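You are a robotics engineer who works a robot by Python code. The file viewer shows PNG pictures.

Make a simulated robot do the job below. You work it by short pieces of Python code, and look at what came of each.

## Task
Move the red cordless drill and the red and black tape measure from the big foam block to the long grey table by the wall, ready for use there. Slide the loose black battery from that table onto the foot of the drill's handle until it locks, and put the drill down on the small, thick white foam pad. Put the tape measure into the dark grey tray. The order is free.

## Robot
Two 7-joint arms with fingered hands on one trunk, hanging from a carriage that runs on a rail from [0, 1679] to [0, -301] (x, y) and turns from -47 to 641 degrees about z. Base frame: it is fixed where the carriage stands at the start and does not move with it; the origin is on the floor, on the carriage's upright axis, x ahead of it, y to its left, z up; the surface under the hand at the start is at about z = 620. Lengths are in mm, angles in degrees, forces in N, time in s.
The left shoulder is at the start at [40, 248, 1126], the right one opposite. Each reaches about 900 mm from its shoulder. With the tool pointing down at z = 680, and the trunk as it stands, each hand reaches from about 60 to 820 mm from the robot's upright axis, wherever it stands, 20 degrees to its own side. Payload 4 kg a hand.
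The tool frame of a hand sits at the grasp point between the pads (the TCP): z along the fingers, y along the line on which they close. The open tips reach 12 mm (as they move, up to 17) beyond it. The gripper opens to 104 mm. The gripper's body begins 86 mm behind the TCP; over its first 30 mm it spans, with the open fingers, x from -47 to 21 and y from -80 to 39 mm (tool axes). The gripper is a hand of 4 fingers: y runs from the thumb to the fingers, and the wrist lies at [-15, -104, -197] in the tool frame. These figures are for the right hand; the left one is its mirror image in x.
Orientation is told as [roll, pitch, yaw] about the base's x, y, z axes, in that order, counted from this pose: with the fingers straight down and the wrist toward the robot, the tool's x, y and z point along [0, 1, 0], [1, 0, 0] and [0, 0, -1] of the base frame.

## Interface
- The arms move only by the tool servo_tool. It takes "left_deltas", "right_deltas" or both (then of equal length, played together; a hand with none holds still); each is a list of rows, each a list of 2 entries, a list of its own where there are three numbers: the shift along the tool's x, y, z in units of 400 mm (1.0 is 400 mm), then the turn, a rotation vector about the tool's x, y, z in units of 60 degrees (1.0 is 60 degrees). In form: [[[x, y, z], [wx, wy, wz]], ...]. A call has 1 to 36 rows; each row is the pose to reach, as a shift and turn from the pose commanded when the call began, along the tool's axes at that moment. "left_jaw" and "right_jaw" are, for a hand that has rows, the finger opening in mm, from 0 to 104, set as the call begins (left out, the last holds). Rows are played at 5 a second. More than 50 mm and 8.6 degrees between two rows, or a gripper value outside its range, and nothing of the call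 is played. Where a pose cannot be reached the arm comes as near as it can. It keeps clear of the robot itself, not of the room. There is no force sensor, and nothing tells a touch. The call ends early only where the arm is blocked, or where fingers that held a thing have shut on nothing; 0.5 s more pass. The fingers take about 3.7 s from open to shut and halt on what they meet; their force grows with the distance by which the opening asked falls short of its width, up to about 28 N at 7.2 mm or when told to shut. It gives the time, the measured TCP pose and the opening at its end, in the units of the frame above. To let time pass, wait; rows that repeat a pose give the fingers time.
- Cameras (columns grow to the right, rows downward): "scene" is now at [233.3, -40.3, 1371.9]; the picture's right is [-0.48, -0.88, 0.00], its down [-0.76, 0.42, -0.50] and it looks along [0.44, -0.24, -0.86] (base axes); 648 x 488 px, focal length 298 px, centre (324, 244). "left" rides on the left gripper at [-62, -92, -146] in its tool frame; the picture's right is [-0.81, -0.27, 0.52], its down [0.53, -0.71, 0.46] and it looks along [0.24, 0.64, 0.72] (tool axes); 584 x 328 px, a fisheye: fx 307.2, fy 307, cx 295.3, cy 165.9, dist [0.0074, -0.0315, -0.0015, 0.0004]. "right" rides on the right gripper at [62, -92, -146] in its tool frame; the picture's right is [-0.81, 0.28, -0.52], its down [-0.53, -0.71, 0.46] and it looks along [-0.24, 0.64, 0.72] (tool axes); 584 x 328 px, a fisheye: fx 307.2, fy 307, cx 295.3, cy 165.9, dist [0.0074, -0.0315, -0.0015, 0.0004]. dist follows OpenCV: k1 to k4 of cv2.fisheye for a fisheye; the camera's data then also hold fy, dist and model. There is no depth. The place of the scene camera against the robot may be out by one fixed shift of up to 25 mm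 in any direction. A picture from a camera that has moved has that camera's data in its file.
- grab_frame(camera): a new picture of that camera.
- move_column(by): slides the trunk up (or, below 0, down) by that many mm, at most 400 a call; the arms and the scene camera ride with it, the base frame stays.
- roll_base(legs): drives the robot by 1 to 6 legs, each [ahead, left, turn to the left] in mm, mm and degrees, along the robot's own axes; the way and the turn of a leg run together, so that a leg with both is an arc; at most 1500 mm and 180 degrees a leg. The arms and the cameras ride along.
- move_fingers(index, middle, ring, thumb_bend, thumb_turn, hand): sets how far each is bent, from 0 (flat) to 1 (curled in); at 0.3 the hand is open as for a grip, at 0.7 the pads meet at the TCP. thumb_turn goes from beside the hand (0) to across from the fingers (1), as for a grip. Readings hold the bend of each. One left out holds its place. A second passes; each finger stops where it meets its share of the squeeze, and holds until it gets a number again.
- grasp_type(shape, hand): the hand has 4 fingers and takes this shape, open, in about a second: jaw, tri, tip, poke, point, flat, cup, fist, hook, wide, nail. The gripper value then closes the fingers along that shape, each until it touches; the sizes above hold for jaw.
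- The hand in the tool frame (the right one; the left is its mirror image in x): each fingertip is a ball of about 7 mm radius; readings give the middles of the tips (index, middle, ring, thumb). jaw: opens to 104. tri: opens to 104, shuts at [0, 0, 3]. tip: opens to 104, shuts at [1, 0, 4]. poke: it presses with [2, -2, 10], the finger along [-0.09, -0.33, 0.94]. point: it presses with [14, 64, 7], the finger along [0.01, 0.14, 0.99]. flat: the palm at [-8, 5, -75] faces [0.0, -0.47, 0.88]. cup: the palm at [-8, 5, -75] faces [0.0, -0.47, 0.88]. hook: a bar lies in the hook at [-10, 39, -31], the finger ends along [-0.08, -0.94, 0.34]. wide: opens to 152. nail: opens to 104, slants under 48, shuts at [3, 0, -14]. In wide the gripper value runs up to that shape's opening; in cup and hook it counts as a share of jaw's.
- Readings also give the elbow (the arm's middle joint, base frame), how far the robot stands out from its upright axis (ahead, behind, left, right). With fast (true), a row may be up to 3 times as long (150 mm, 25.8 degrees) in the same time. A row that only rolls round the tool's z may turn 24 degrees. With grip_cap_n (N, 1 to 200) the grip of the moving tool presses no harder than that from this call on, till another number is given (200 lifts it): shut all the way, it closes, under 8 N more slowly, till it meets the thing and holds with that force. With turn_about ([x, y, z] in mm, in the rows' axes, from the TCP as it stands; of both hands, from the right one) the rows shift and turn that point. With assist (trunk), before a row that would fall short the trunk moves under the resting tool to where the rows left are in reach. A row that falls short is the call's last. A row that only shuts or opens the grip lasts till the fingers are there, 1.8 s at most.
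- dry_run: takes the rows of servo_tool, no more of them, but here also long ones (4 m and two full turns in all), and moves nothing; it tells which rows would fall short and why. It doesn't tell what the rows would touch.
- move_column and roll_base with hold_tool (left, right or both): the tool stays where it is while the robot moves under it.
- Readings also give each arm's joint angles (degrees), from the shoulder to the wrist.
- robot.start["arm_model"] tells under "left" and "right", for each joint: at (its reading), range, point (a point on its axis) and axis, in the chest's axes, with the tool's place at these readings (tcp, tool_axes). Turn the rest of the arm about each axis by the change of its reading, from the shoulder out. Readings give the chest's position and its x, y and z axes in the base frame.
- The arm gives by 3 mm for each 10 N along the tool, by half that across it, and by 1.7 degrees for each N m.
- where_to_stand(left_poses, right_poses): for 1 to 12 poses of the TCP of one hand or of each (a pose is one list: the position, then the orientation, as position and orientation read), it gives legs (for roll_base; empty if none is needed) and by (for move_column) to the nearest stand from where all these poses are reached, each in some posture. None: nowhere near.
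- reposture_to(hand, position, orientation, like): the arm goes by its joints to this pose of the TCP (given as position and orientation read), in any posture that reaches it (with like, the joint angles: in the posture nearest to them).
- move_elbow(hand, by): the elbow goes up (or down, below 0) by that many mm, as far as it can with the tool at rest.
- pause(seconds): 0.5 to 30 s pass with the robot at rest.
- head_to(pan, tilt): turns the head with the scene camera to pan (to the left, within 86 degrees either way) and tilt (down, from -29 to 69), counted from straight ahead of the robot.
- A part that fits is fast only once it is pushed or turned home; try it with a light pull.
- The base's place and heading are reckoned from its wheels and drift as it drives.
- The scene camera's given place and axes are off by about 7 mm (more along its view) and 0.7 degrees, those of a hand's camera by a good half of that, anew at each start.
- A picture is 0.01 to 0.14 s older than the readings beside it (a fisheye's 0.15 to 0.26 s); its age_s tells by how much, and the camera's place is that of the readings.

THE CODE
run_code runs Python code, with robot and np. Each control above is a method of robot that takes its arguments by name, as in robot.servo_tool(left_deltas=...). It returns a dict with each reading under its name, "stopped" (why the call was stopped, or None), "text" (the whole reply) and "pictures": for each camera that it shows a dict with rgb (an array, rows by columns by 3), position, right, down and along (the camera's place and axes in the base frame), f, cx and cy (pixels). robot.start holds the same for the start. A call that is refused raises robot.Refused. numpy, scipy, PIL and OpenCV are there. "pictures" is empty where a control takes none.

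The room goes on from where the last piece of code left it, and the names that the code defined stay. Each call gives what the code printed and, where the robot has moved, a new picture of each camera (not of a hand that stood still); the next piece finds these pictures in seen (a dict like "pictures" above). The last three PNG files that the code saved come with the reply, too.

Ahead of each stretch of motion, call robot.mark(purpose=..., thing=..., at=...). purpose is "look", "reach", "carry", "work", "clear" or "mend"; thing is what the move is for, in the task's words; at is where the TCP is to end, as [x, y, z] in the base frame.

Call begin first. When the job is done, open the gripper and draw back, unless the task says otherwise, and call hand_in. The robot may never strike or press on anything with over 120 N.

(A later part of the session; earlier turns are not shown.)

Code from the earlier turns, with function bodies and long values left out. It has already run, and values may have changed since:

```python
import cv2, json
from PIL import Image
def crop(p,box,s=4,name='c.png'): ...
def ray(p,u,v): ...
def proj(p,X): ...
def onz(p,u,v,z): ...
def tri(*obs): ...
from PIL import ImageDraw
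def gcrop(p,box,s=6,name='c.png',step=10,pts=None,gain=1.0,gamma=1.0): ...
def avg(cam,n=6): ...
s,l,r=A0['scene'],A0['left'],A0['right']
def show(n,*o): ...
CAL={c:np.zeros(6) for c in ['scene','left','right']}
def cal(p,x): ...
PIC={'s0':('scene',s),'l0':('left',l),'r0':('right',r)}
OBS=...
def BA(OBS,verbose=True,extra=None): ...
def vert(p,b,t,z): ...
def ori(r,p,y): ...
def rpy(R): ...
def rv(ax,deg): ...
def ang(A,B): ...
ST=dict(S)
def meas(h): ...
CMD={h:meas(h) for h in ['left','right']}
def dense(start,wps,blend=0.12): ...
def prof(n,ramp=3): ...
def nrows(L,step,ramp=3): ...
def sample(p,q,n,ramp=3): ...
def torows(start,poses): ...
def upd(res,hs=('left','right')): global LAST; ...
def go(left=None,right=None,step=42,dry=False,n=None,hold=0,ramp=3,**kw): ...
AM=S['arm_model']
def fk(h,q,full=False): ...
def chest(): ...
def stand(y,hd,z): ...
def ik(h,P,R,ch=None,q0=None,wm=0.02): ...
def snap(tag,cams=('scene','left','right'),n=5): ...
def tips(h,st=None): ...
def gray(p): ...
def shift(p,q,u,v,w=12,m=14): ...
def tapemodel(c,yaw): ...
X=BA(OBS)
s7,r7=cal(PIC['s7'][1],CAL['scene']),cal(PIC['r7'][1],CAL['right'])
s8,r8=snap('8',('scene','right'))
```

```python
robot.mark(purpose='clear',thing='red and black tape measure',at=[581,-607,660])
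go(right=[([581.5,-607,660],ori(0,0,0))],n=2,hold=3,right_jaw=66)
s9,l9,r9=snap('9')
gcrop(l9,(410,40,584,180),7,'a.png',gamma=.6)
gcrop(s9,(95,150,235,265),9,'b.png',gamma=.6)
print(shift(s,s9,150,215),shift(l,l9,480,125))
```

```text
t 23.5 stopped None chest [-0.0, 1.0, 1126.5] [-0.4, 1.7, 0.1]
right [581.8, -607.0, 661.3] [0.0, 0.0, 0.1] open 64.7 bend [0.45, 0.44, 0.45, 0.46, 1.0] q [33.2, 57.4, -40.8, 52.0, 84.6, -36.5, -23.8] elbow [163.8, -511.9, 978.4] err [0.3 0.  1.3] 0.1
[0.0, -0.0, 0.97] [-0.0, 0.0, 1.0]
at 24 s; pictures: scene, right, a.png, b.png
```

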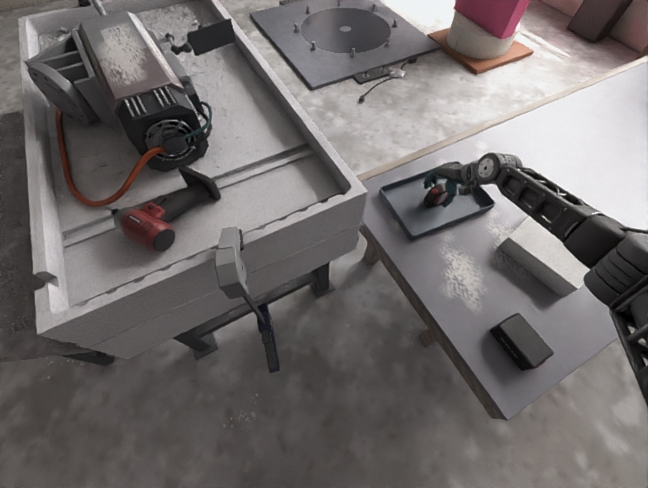

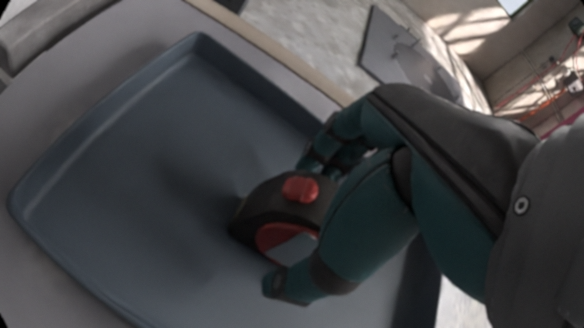

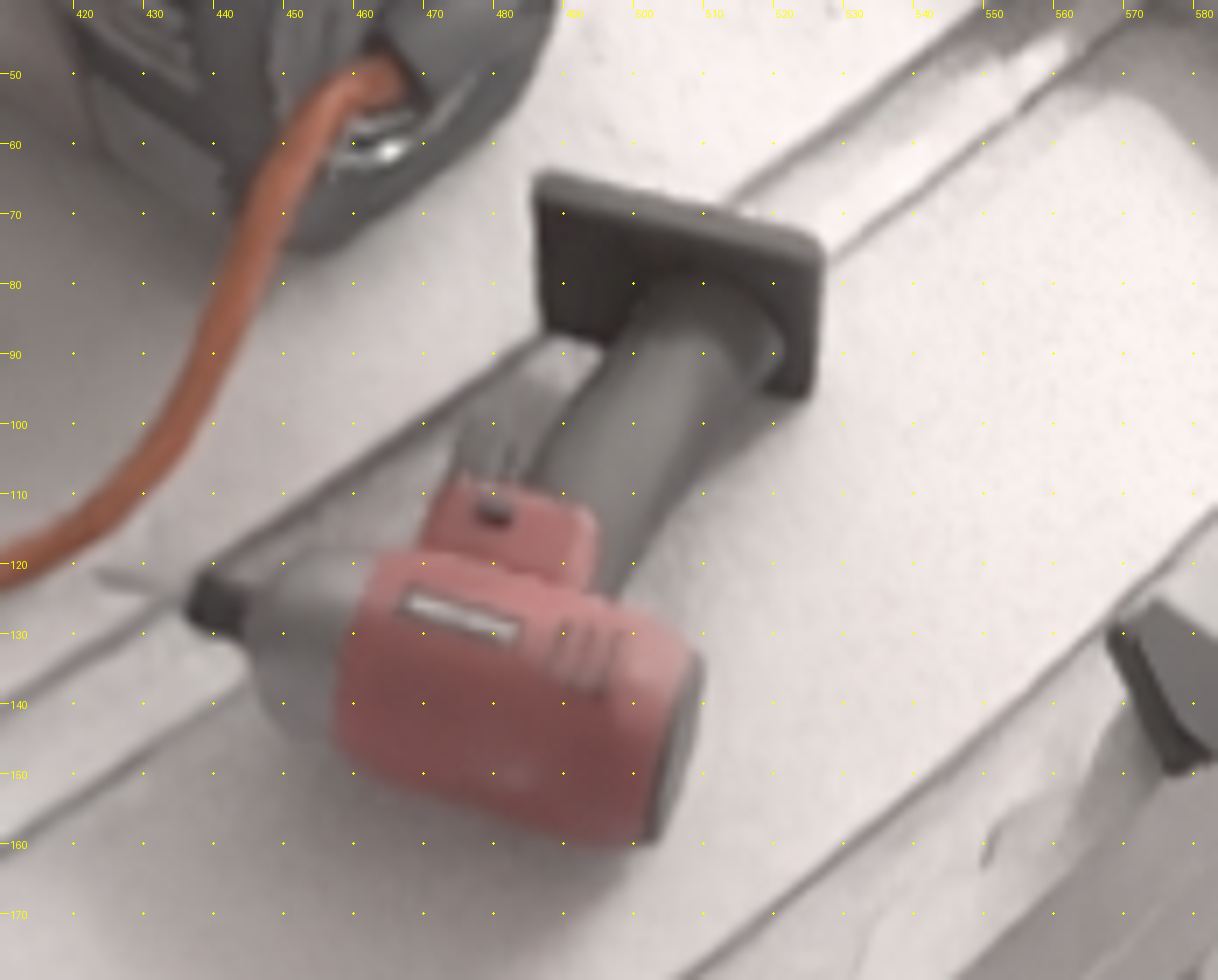

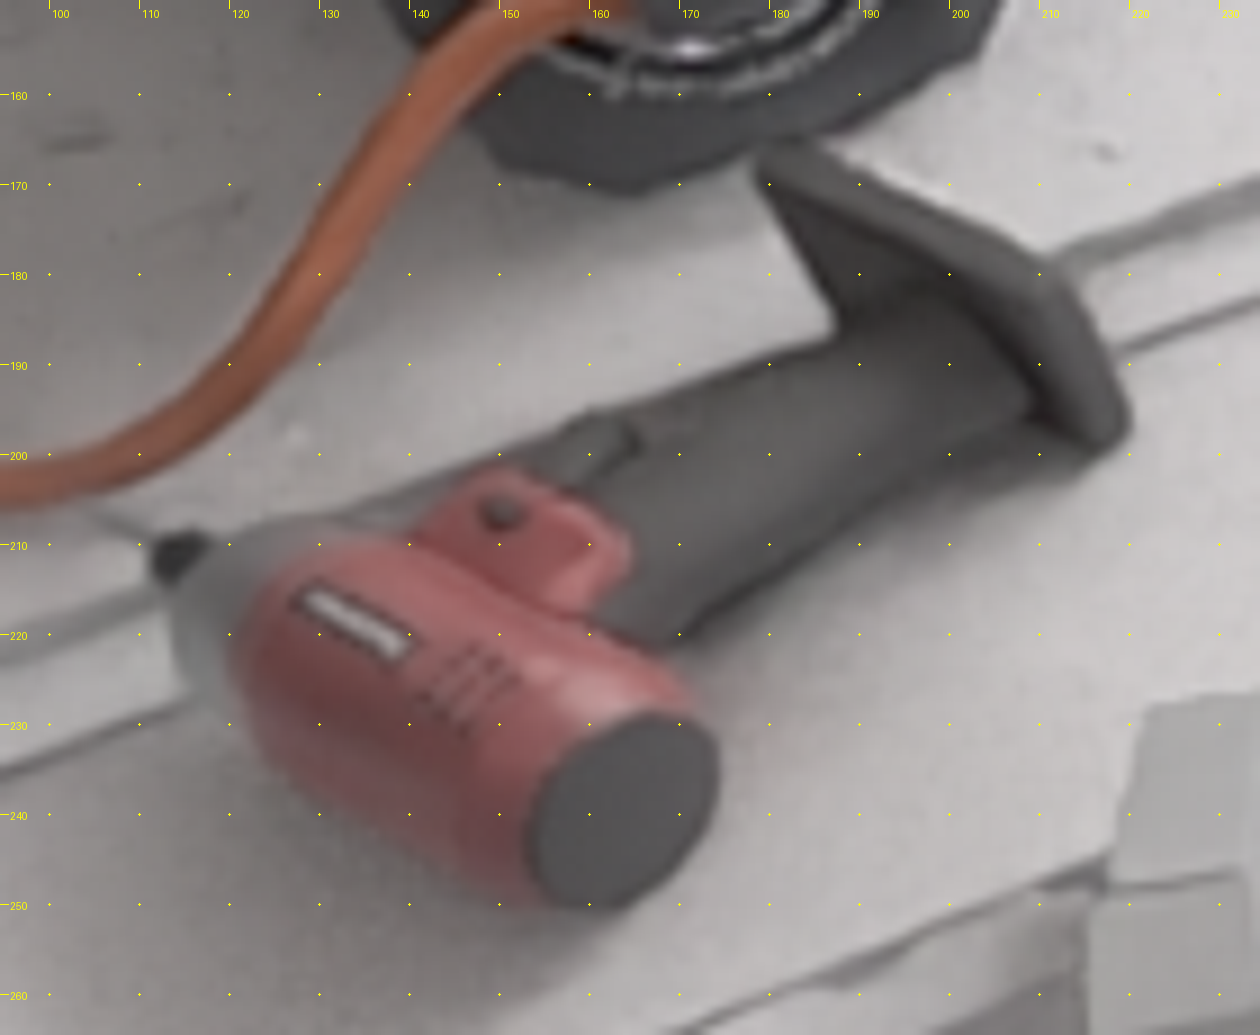

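```python
def C(k): return cal(PIC[k][1],CAL[PIC[k][0]])
sc,lc=C('s0'),C('l0')
zc=862
f_=np.array([794.2-649.4,203.9-110.2,0]); f_/=np.linalg.norm(f_); u_=np.array([-f_[1],f_[0],0]); l_=np.cross(u_,f_)
RD=np.stack([f_,l_,u_],1); OD=np.array([769,-4,zc]); print(np.degrees(np.arctan2(f_[1],f_[0])))
def ortho(p,O,ex,ey,xr,yr,s=4,gamma=.6,grid=20):
    xs=np.arange(xr[0],xr[1],1/s); ys=np.arange(yr[1],yr[0],-1/s)
    G=O+xs[None,:,None]*ex+ys[:,None,None]*ey
    uv=proj(p,G.reshape(-1,3)).reshape(len(ys),len(xs),2).astype(np.float32)
    im=cv2.remap(p['rgb'].astype(np.float32),uv[...,0],uv[...,1],cv2.INTER_CUBIC)
    im=Image.fromarray((255*(np.clip(im,0,255)/255)**gamma).astype(np.uint8)); d=ImageDraw.Draw(im)
    for x in range(-400,400,grid):
        for y in range(-400,400,grid):
            X,Y=(x-xr[0])*s,(yr[1]-y)*s; d.ellipse([X-1,Y-1,X+1,Y+1],fill=(255,255,0))
        d.text(((x-xr[0])*s,2),str(x),fill=(0,255,0)); d.text((2,(yr[1]-x)*s),str(x),fill=(0,255,0))
    return np.array(im)
ims=[ortho(p,OD+[0,0,dz],f_,u_,(-80,150),(-30,210),3) for p,dz in ((C('s9'),0),(C('l4'),-6),(C('r5'),-6),(C('r0'),0))]
Image.fromarray(np.concatenate([np.concatenate(ims[:2],1),np.concatenate(ims[2:],1)],0)).save('a.png')
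r5=C('r5');r6=C('r6');s5=C('s5')
def D(X,dz=0): return RD.T@(X-OD-[0,0,dz])
print(D(tri((sc,178.5,168),(lc,486,67))[0]),D(tri((sc,184,164.5),(lc,487.5,64))[0]),D(tri((sc,208,183),(lc,526,76))[0]),D(tri((sc,213,179),(lc,526.5,73))[0]),D(tri((sc,215.5,199.5),(lc,524.5,96))[0]))
```

```text
32.90688355464889
[ 42.6 -26.7  14.8] [ 43.8 -21.1  -1. ] [-44.5 -30.7  18. ] [-42.9 -24.9   2.4] [-43.2  26.   19.3]
at 24 s; pictures: a.png
```

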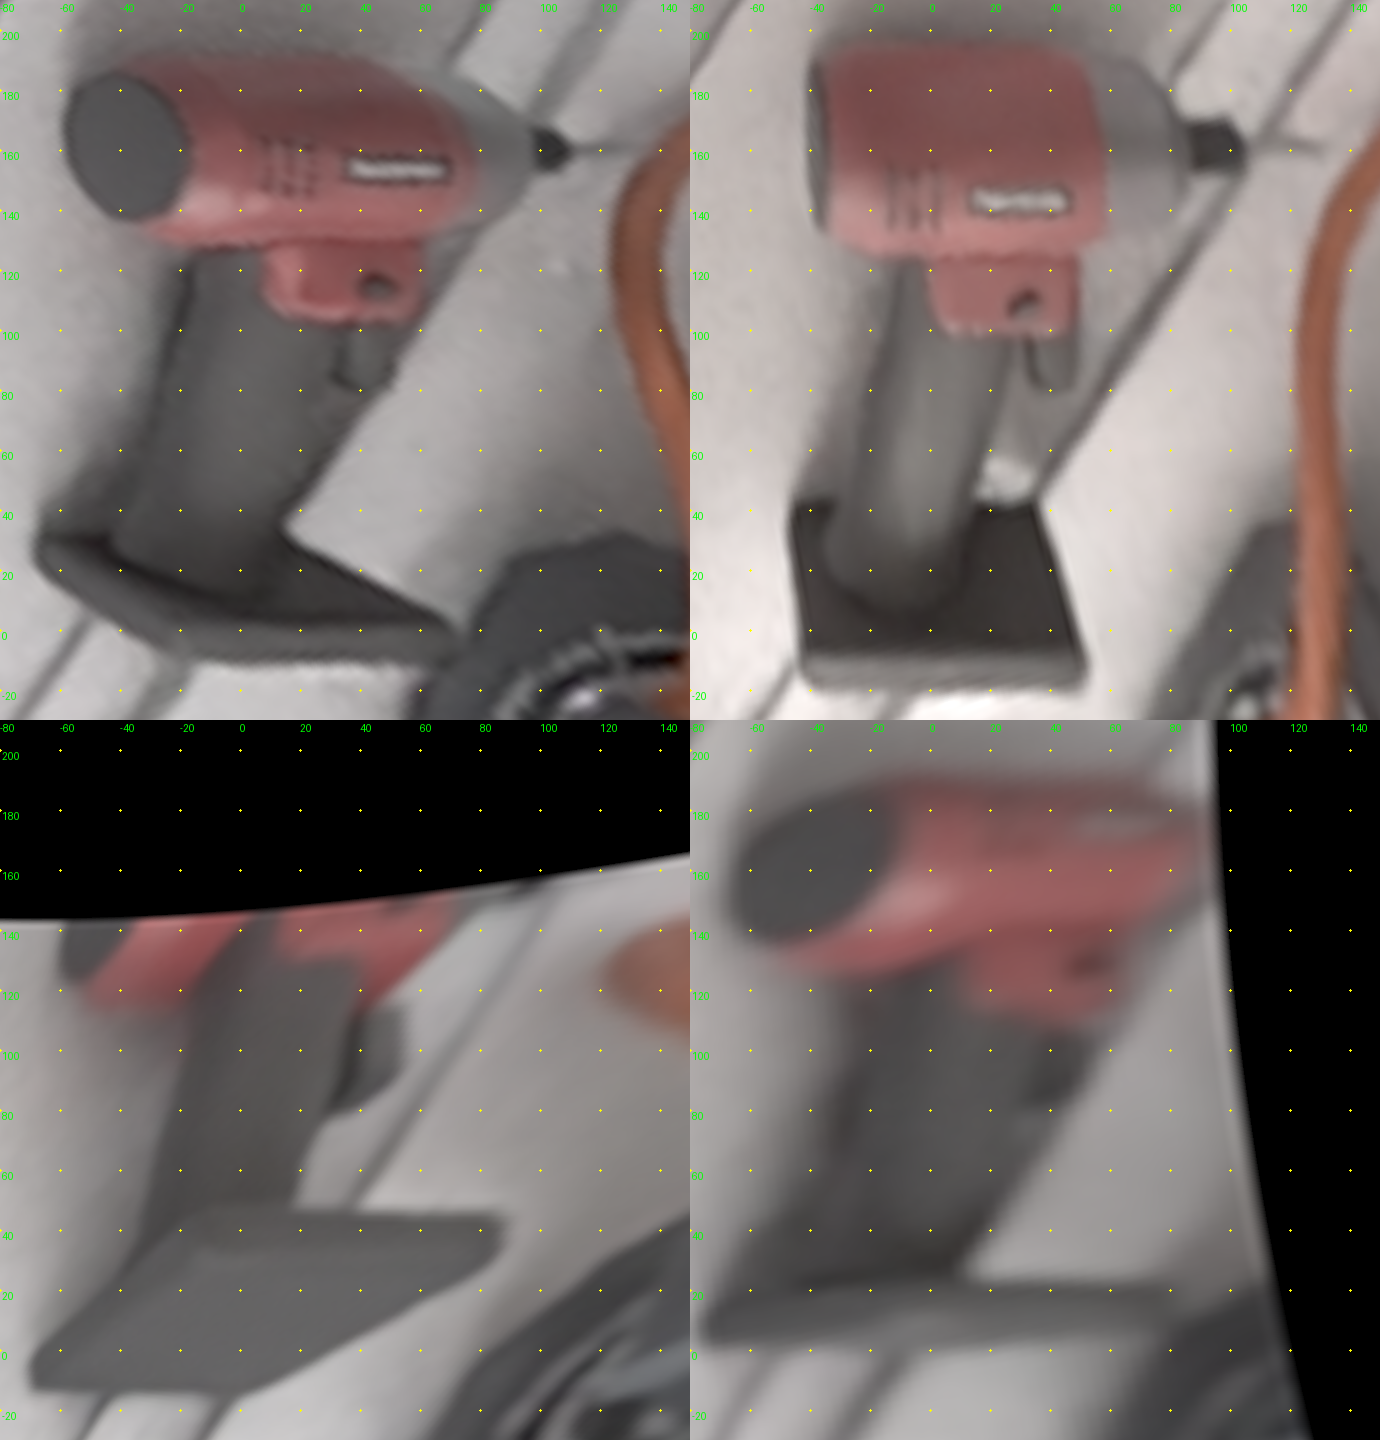

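```python
def T(p,R): M=np.eye(4); M[:3,:3]=R; M[:3,3]=p; return M
def PR(M): return M[:3,3].copy(),M[:3,:3].copy()
a=np.radians(18)
G_D=T([-7.7,9,50],np.array([[np.sin(a),0,np.cos(a)],[np.cos(a),0,-np.sin(a)],[0,1,0]]).T)  # tool in drill frame
print(np.linalg.det(G_D[:3,:3]))
TD0=T(OD,RD); gp=PR(TD0@G_D); print(gp[0],rpy(gp[1]))
def best(h,P,R,ch,n=12):
    rg=np.array(AM[h]['range']); rs=np.random.RandomState(0); out=[]
    for i in range(n):
        o=ik(h,P,R,ch,q0=rg[:,0]+(rg[:,1]-rg[:,0])*rs.uniform(.15,.85,7))
        if o['e']<3 and not any(np.abs(o['q']-k['q']).max()<15 for k in out): out.append(o)
    return sorted(out,key=lambda o:-o['m'])
def pr(n,L): 
    print(n); 
    for o in L[:3]: print('    ',o['q'],o['m'],'elb',o['elbow'],'wr',o['wrist'])
pr('grasp A',[ik('left',*gp,stand(0,0,1126))])
TJ=T([153,-517,665],rv([0,0,1],180))
def lying(c,fy):
    R=rv([0,0,1],fy)@np.array([[1,0,0],[0,0,-1],[0,1,0]]).T
    return T(np.array(c)-R@[30,0,75],R)
def batgrip(opt,t=45):
    t=np.radians(t); z=np.array([np.sin(t),0,-np.cos(t)]); y=np.array([0,-1,0]) if opt=='A' else np.array([0,1,0])
    return np.array([120,-517,653 if opt=='A' else 642]),np.stack([np.cross(y,z),y,z],1)
for st in [(-150,-47,1126),(-301,-47,1126),(-301,-47,1050)]:
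    ch=stand(*st); print('=====',st)
    pr('join L',best('left',*PR(TJ@G_D),ch))
    pr('batA',best('right',*batgrip('A'),ch,6)); pr('batB',best('right',*batgrip('B'),ch,6))
    pr('lie -168',best('left',*PR(lying([293,-815,716],-168)@G_D),ch,6))
    pr('lie -150',best('left',*PR(lying([293,-815,716],-150)@G_D),ch,6))
    pr('lie 12',best('left',*PR(lying([293,-815,716],12)@G_D),ch,6))
```

```text
0.9999999999999999
[735.4  33.8 853. ] [ 0.   0.  14.9]
grasp A
     [ 78.2   5.2 -80.6  50.7  42.5 -71.4  65.5] 28.2 elb [ 360.   247.4 1064.4] wr [ 630.6   21.5 1050.2]
===== (-150, -47, 1126)
join L
     [ 20.4  27.5 -71.6  98.9 -67.8  12.1 -10.6] 45.1 elb [377.4  -9.  847.1] wr [ 255.4 -328.8  761.5]
     [ 31.9  29.6 -85.1  98.9  -9.3   5.6 -60.6] 45.1 elb [415.1 -35.4 875. ] wr [ 255.3 -328.8  761.5]
     [  47.6   28.5 -103.7   98.9 -108.2  -13.7   49.7] 43.3 elb [450.4 -80.4 918.9] wr [ 255.3 -328.8  761.6]
batA
     [ -5.8  54.6 -60.7 124.2 -41.  -61.1 151.3] 19.8 elb [-340.7 -513.6  915.6] wr [ -30.1 -412.6  781.9]
     [-13.6  51.4 -51.9 124.2 138.1  57.6 -33.4] 19.8 elb [-351.8 -486.7  906.5] wr [ -30.1 -412.6  781.9]
     [-29.5  39.1 -33.1 124.2 137.4  47.2 -47.7] 19.8 elb [-367.4 -401.4  885.1] wr [ -30.1 -412.6  781.9]
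batB
     [ 16.   62.8 -58.8 106.3 -64.1  43.2  28. ] 37.7 elb [-313.9 -583.1  965.4] wr [  -8.9 -621.4  792.1]
     [  -6.4   49.2  -27.5  106.3   97.7  -59.5 -145.7] 26.3 elb [-325.8 -511.5  901.7] wr [  -8.9 -621.4  792.1]
     [   3.6   57.8  -42.6  106.3  107.2  -50.1 -148.3] 23.7 elb [-323.4 -553.4  937.1] wr [  -8.9 -621.4  792.1]
lie -168
lie -150
lie 12
===== (-301, -47, 1126)
join L
     [ -1.4  46.5 -62.7 117.5 -52.8  13.6 -35.9] 26.5 elb [372.9 -19.  882.8] wr [ 255.4 -328.8  761.5]
     [  37.1   49.3 -105.7  117.5 -116.2  -17.2   42.2] 26.5 elb [ 466.3 -104.9  934.2] wr [ 255.3 -328.8  761.6]
     [ -0.5  46.9 -63.8 117.5 129.4 -13.1 142.3] 26.5 elb [376.1 -20.7 884. ] wr [ 255.3 -328.8  761.6]
batA
     [-19.6  38.  -66.7 123.3 -61.  -70.5 146.1] 20.7 elb [-338.9 -562.   864.7] wr [ -30.1 -412.6  781.9]
     [-24.2  36.3 -62.1 123.3 117.3  67.2 -35.8] 20.7 elb [-347.2 -542.1  866.7] wr [ -30.1 -412.6  781.9]
     [  50.8   22.8 -137.9  123.3  -21.5 -109.7 -172. ] 0.0 elb [ -79.8 -735.9  914.2] wr [ -30.1 -412.6  781.9]
batB
     [  9.1  58.8 -67.4 121.6 -95.6  28.6  53.6] 22.4 elb [-317.8 -709.7  938. ] wr [  -8.9 -621.4  792.1]
     [   8.5   58.7  -66.7  121.7   84.2  -29.  -126.5] 22.3 elb [-318.7 -708.3  937.1] wr [  -8.9 -621.4  792.1]
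     [  64.    54.1 -129.   121.6  163.8   -1.9  172. ] 0.0 elb [-213.5 -800.9 1016.7] wr [  -8.9 -621.4  792.1]
lie -168
lie -150
     [ 68.2 -15.  -82.3  14.6 -70.3  76.5  79.6] 8.0 elb [ 320.3 -446.8 1016.3] wr [ 418.2 -766.8  904.4]
     [  66.2  -15.5  -67.8   14.7   94.6  -78.3 -100. ] 7.5 elb [ 318.9 -446.2 1013.4] wr [ 418.1 -766.8  904.4]
lie 12
===== (-301, -47, 1050)
join L
     [  6.8  53.4 -67.9 131.  -90.9   7.    9.9] 13.0 elb [412.5 -22.  836.8] wr [ 255.4 -328.8  761.5]
     [ 22.2  55.7 -83.9 131.  -92.8  -1.6  16.4] 13.0 elb [448.1 -49.7 858.7] wr [ 255.3 -328.8  761.6]
     [ 19.   55.5 -80.5 131.  137.3  -0.1 145.4] 13.0 elb [441.4 -43.7 854.1] wr [ 255.3 -328.8  761.6]
batA
     [-24.   38.8 -64.2 136.6 -60.  -74.7 135.1] 7.4 elb [-353.9 -552.1  797.7] wr [ -30.1 -412.6  781.9]
     [-26.2  37.9 -62.2 136.6 119.3  73.1 -45.9] 7.4 elb [-357.9 -542.2  799. ] wr [ -30.1 -412.6  781.9]
batB
     [   9.8   64.7  -62.2  134.3 -101.5   32.6   67.1] 9.7 elb [-332.  -722.4  891.8] wr [  -8.9 -621.4  792.1]
     [  13.5   65.5  -66.2  134.3   78.8  -31.  -112.2] 9.7 elb [-328.  -729.3  897.3] wr [  -8.9 -621.4  792.1]
lie -168
lie -150
     [ 75.   -3.2 -87.1  38.7 -64.8  75.6  93.6] 19.8 elb [ 385.8 -422.   967.9] wr [ 418.4 -767.5  904.2]
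     [ 70.2  -4.  -74.2  38.8 101.5 -79.8 -85. ] 19.0 elb [ 379.2 -419.7  948.9] wr [ 418.4 -767.5  904.2]
lie 12
at 24 s; pictures: none, as the robot has not moved
```

```python
c,Cc=stand(-150,-47,0)
Pw=Cc.T@(np.array([70,-530,830])-c); Rw=Cc.T@batgrip('B')[1]; print(Pw,rpy(Rw))
WR=[([578,-603,790],ori(0,0,5)),(Pw,Rw)]
WL=[(gp[0]+[-30,40,190],gp[1]),(gp[0]+[0,0,75],gp[1])]
PS=go(left=WL,right=WR,dry=True)
def follow(h,poses,ch=None,q=None,every=3):
    q=ST[h+'_joint angles'] if q is None else q
    for i,(p,R) in enumerate(poses):
        o=ik(h,p,R,ch,q0=q); q=o['q']
        if i%every==0 or i==len(poses)-1: print(i,p,o['q'],o['e'],o['m'],'elb',o['elbow'],'wr',o['wrist'])
    return q
follow('right',PS['right'])
```

```text
[ 325.7 -208.   830. ] [-45.   0. 137.]
25 every row is in reach
left fingertips at the last pose, as now bent (base frame): [[793.0, 42.0, 924.0], [790.0, 59.0, 923.0], [786.0, 75.0, 927.0], [679.0, 18.0, 925.0]]
right fingertips at the last pose, as now bent (base frame): [[295.0, -182.0, 823.0], [302.0, -173.0, 835.0], [309.0, -167.0, 850.0], [356.0, -235.0, 828.0]]
0 [ 581.2 -606.7  670.8] [ 26.5  52.6 -21.7  53.6  72.6 -43.8 -25.3] 0.0 51.6 elb [ 158.6 -497.1  954.8] wr [ 476.9 -622.4  868.1]
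3 [ 577.7 -602.3  771.2] [ 25.1  61.9 -18.7  67.2  75.4 -52.9 -20.6] 0.0 62.1 elb [ 136.  -527.9  992.6] wr [ 474.2 -625.5  968.2]
6 [ 544.2 -550.1  795.4] [  3.7  61.3   2.9  84.2  80.6 -54.1 -35.3] 0.0 59.8 elb [  81.4 -532.   974.5] wr [ 428.1 -597.8  980.5]
9 [ 505.2 -489.   801.5] [ -8.7  51.2  18.8  96.8  84.  -60.9 -56.5] 0.0 47.2 elb [  40.  -505.7  928.8] wr [ 384.6 -567.8  972.7]
12 [ 466.2 -427.9  807.7] [-15.4  45.2  24.3 106.   90.8 -67.1 -76.1] 0.0 38.0 elb [   9.6 -485.9  907.4] wr [ 353.6 -537.9  966.7]
15 [ 427.1 -366.8  813.9] [-20.5  43.1  25.  113.5  97.5 -72.2 -93.4] 0.0 30.5 elb [ -12.7 -477.9  903.1] wr [ 333.9 -503.8  964.2]
18 [ 388.1 -305.7  820.1] [ -24.1   44.2   22.4  120.4  102.3  -76.  -108.5] 0.0 23.6 elb [ -24.9 -481.4  910.1] wr [ 322.9 -462.1  966.2]
21 [ 349.1 -244.6  826.3] [ -25.6   48.8   16.6  127.3  104.7  -77.4 -121.4] 0.0 16.7 elb [ -21.9 -496.7  927. ] wr [ 317.  -410.1  973.4]
24 [ 325.7 -208.   830. ] [ -24.3   53.8   10.7  131.4  105.2  -76.3 -127.8] 0.0 12.6 elb [  -8.4 -511.9  943.6] wr [ 314.1 -373.4  980.1]
at 24 s; pictures: scene
```

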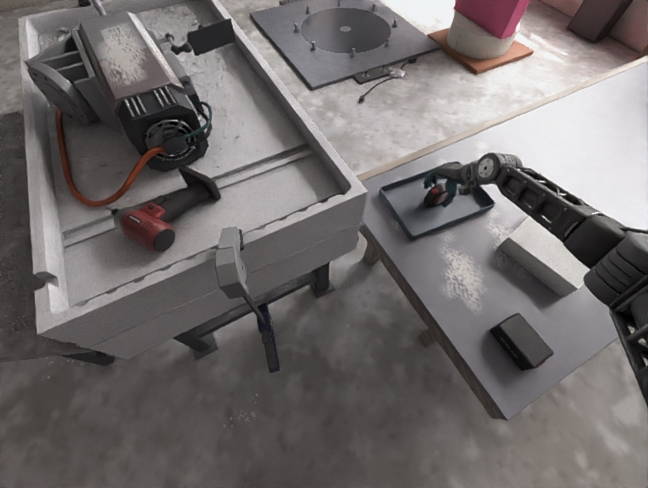

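```python
robot.mark(purpose='reach',thing='red cordless drill',at=gp[0].round().tolist())
WR=[([578,-603,780],ori(0,0,5)),(np.array([326,-225,790]),Rw)]
go(left=WL,right=WR,left_jaw=72,right_jaw=96,step=46)
s10,l10=snap('10',('scene','left'))
print([shift(s,s10,u,v) for u,v in [(37,334),(364,191),(163,239),(275,370)]])
def circ(c,r,a,b): t=np.linspace(0,2*np.pi,25)[:,None]; return np.array(c)+r*(np.cos(t)*np.array(a)+np.sin(t)*np.array(b))
def boxl(lo,hi):
    V=np.array([[[lo,hi][i][0],[lo,hi][j][1],[lo,hi][k][2]] for i in (0,1) for j in (0,1) for k in (0,1)],float)
    return [np.linspace(V[i],V[j],8) for i in range(8) for j in range(i) if bin(i^j).count('1')==1]
DM=boxl([-45,-30,3],[45,30,18])+[circ([-40,0,162],25,[0,1,0],[0,0,1]),circ([57,0,162],31,[0,1,0],[0,0,1]),np.linspace([85,0,162],[130,0,162],5),
    np.linspace([-38,0,20],[-15,0,120],6),np.linspace([10,0,20],[27,0,100],6),np.array([[32,0,105],[32,0,79],[50,0,79],[50,0,105]]),np.array([D(X['dirbtn'])])]
def tf(M,L): return [np.array(x)@M[:3,:3].T+M[:3,3] for x in L]
gcrop(l10,(150,80,480,328),4,'a.png',gamma=.6,pts=tf(TD0,DM)+[[t-[0,0,75]] for t in tips('left')])
gcrop(s10,(95,110,255,265),7,'b.png',gamma=.6,pts=tf(TD0,DM)+[[t-[0,0,75]] for t in tips('left')]+[[t] for t in tips('left')])
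print([D(t-[0,0,75]) for t in tips('left')])
```

```text
t 28.6 stopped None chest [-0.0, 1.0, 1126.8] [-0.4, 1.7, 0.1]
left [734.8, 32.2, 926.3] [-0.2, 0.1, 14.9] open 73.5 bend [0.42, 0.42, 0.42, 0.42, 0.99] q [84.8, 6.0, -79.9, 52.6, 47.6, -76.6, 63.5] elbow [366.0, 251.8, 1104.3] err [-0.6 -1.6 -1.7] 0.22
right [325.2, -225.5, 790.2] [-45.0, 0.1, 137.1] open 95.0 bend [0.33, 0.33, 0.33, 0.34, 0.98] q [23.8, 90.6, -58.1, 126.5, 135.8, -44.9, -154.9] elbow [64.9, -573.5, 1113.1] err [-0.8 -0.5  0.2] 0.14
[[12.6, -5.3, 0.8], [0.1, 0.1, 1.0], [-0.0, -0.2, 0.99], [-3.2, -9.7, 0.94]]
[array([30.2, 14.9, 29.7]), array([35.9, 15. , 46.5]), array([41.7, 11.4, 61. ]), array([-50.6,  14.3,  62.8])]
at 29 s; pictures: scene, right, left, a.png, b.png
```

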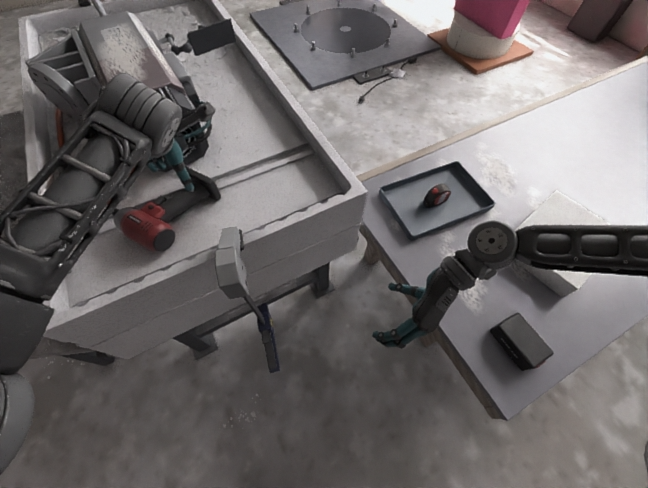

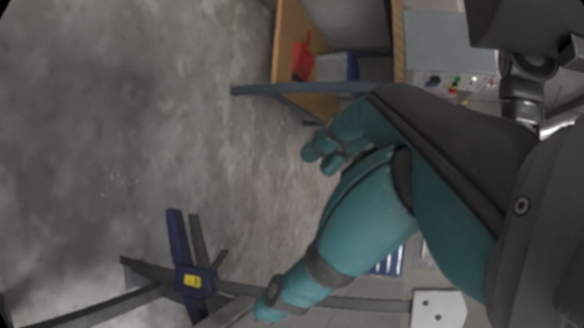

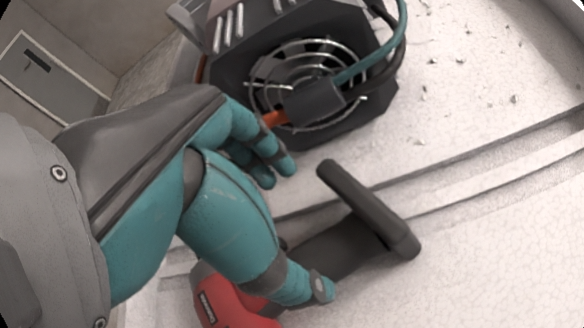

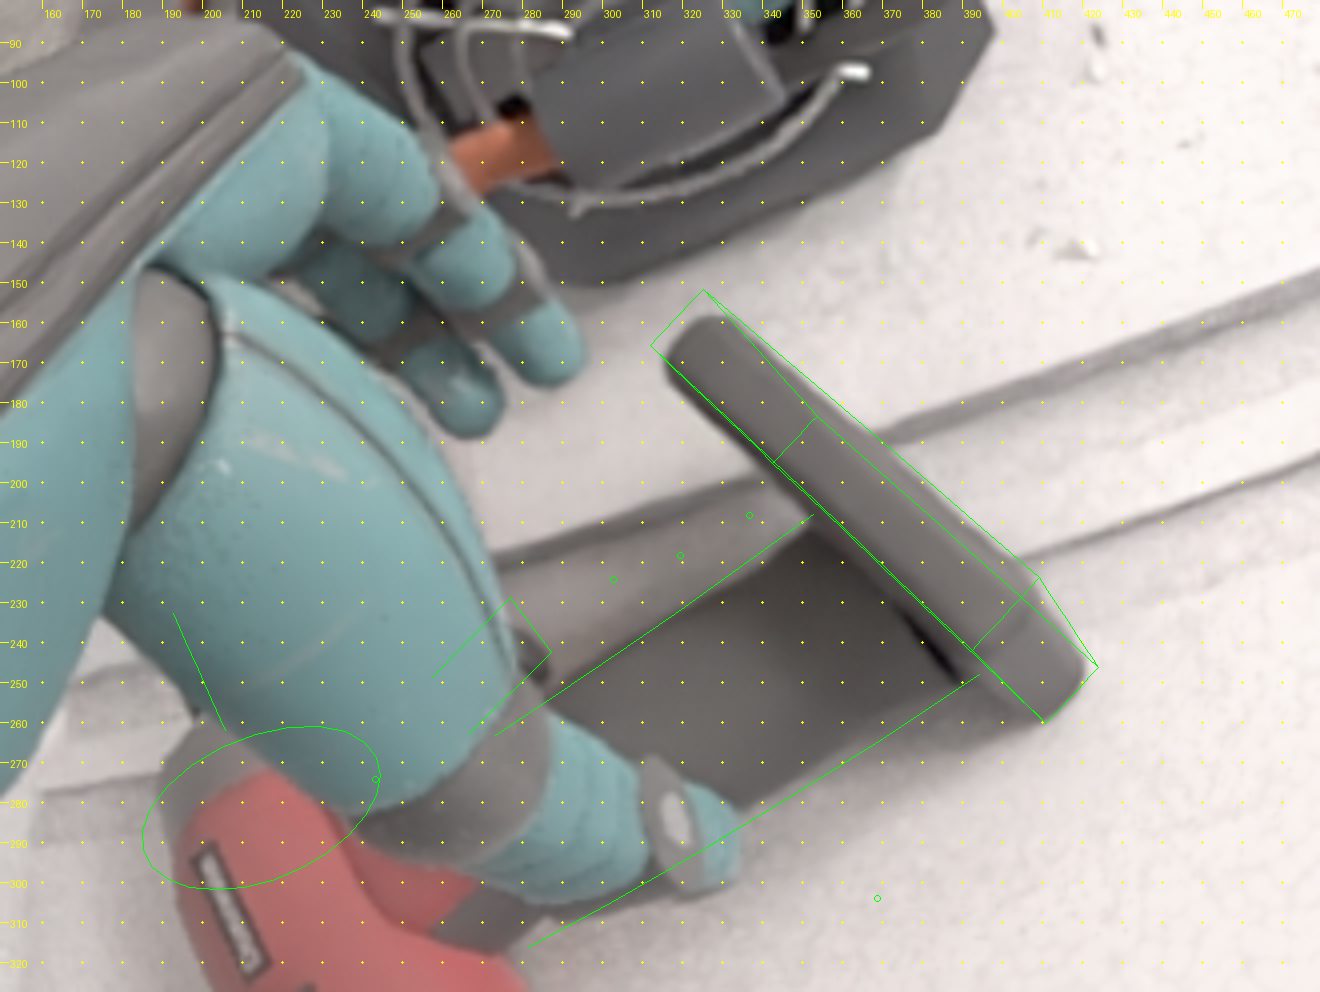

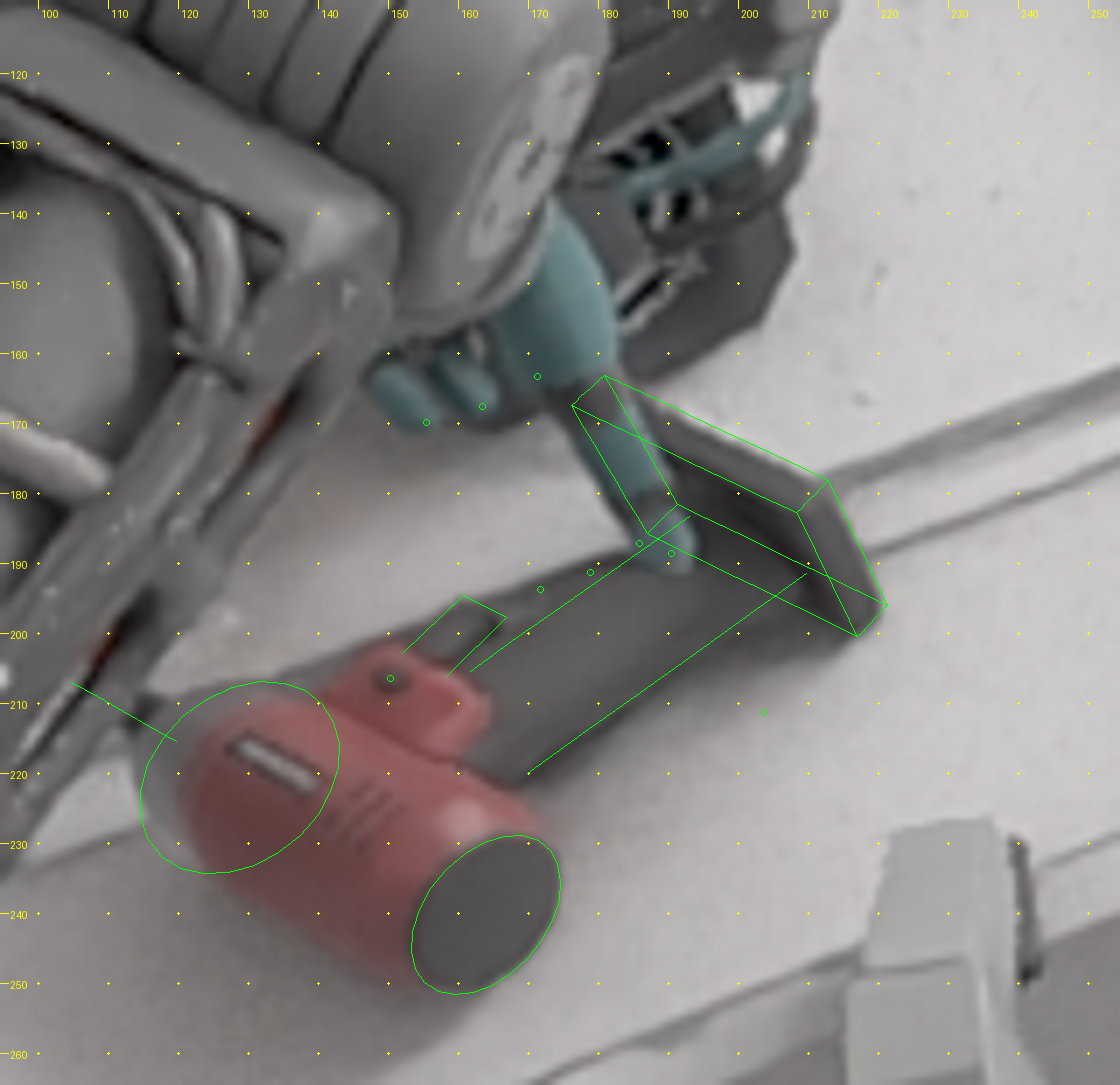

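```python
go(left=[(gp[0]+1.5*u_+[0,0,1],gp[1])],step=22)
s11,l11=snap('11',('scene','left'))
print([shift(s,s11,u,v) for u,v in [(364,191),(163,239),(275,370)]])
gcrop(l11,(150,80,480,328),4,'a.png',gamma=.6,pts=tf(TD0,DM)+[[t] for t in tips('left')])
gcrop(s11,(95,110,255,265),7,'b.png',gamma=.6,pts=tf(TD0,DM)+[[t] for t in tips('left')])
print([D(t) for t in tips('left')])
```

```text
t 30.0 stopped None chest [-0.0, 1.1, 1126.5] [-0.4, 1.7, 0.1]
left [733.6, 34.4, 852.4] [-0.1, 0.1, 15.0] open 73.5 bend [0.42, 0.42, 0.42, 0.42, 0.99] q [79.6, 5.8, -83.6, 51.4, 45.1, -70.6, 66.9] elbow [363.5, 250.1, 1070.1] err [-1.  -0.7 -1.6] 0.17
[[0.0, -0.1, 1.0], [0.2, -0.1, 0.97], [-3.1, -9.8, 0.94]]
[array([30.4, 13.8, 32.3]), array([36.1, 13.9, 49.1]), array([41.9, 10.2, 63.5]), array([-50.5,  13.2,  65.2])]
at 30 s; pictures: scene, left, a.png, b.png
```

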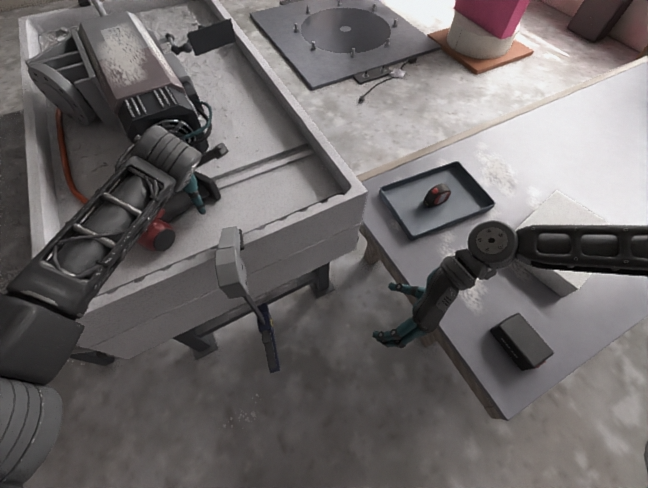

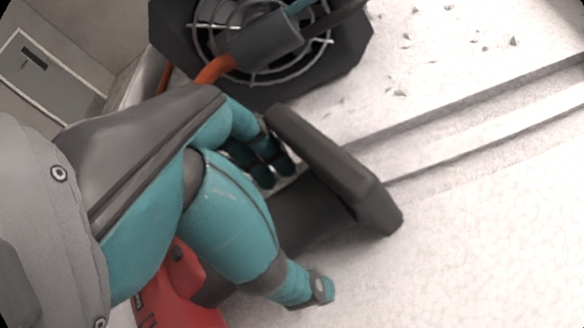

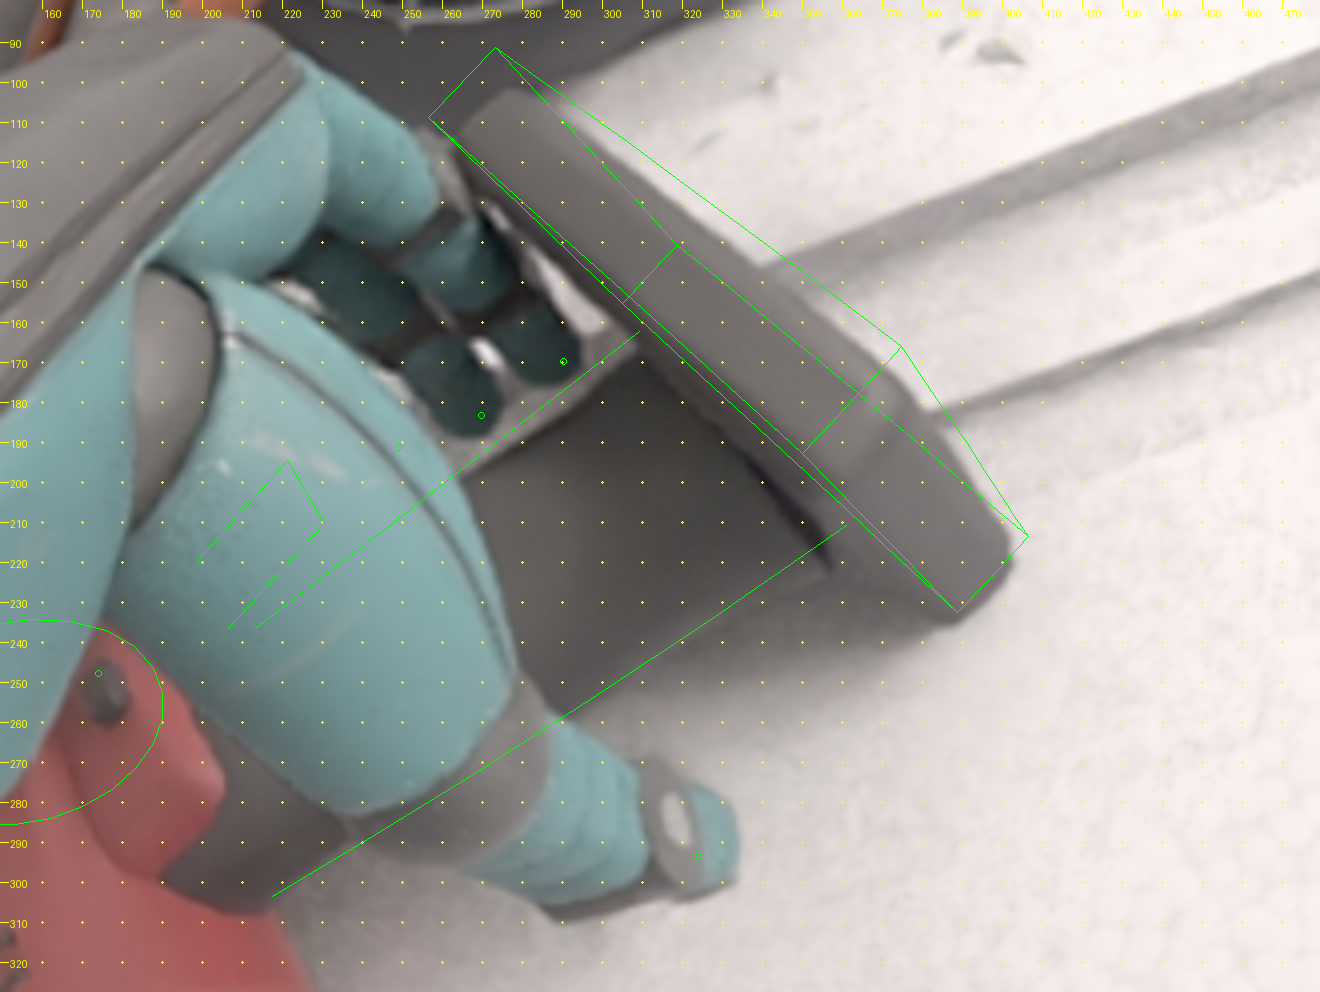

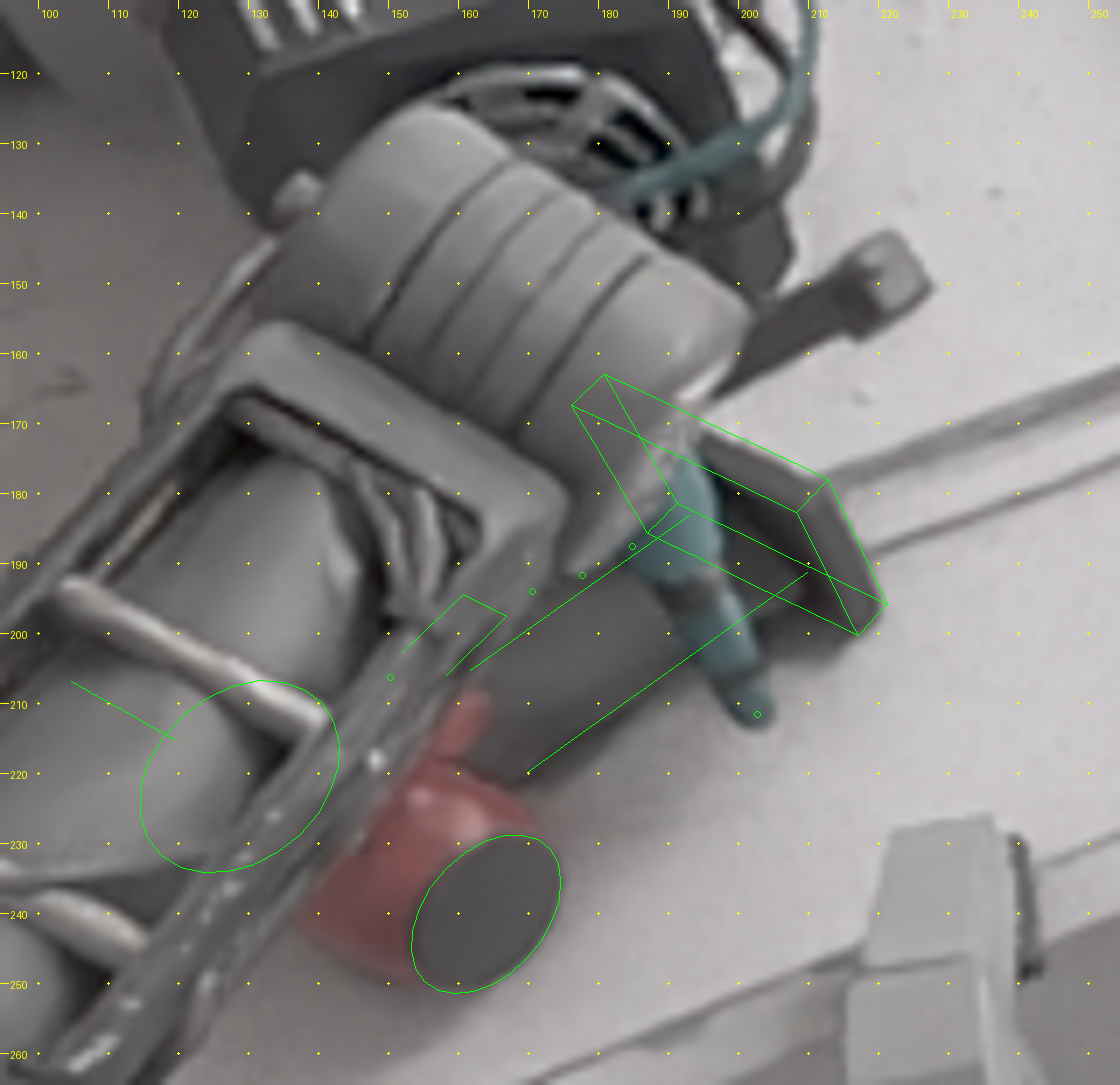

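```python
go(left=[CMD['left']],n=1,left_jaw=0)
s12,l12=snap('12',('scene','left'))
print(ST['left_fingertips'],[D(t) for t in tips('left')])
gcrop(l12,(150,80,480,328),4,'a.png',gamma=.6,pts=tf(TD0,DM)+[[t] for t in tips('left')])
```

```text
t 32.7 stopped None chest [-0.5, 1.1, 1126.5] [-0.4, 1.7, 0.1]
left [734.1, 35.1, 852.2] [-0.3, 0.2, 15.0] open 20.0 bend [0.68, 0.7, 0.64, 0.62, 1.0] q [79.4, 5.9, -83.5, 51.5, 45.0, -70.5, 67.0] elbow [360.1, 249.9, 1069.1] err [-0.5  0.  -1.8] 0.37
[[-4.3, 12.5, 1.8], [11.0, 10.9, 0.5], [28.3, 16.3, -0.9], [0.0, -13.3, 0.1]] [array([ 2.5, 11.6, 43.8]), array([ 5.7, 10.4, 58.9]), array([16.2,  9.1, 73.7]), array([-20.7,   9.9,  55.9])]
at 33 s; pictures: scene, left, a.png
```

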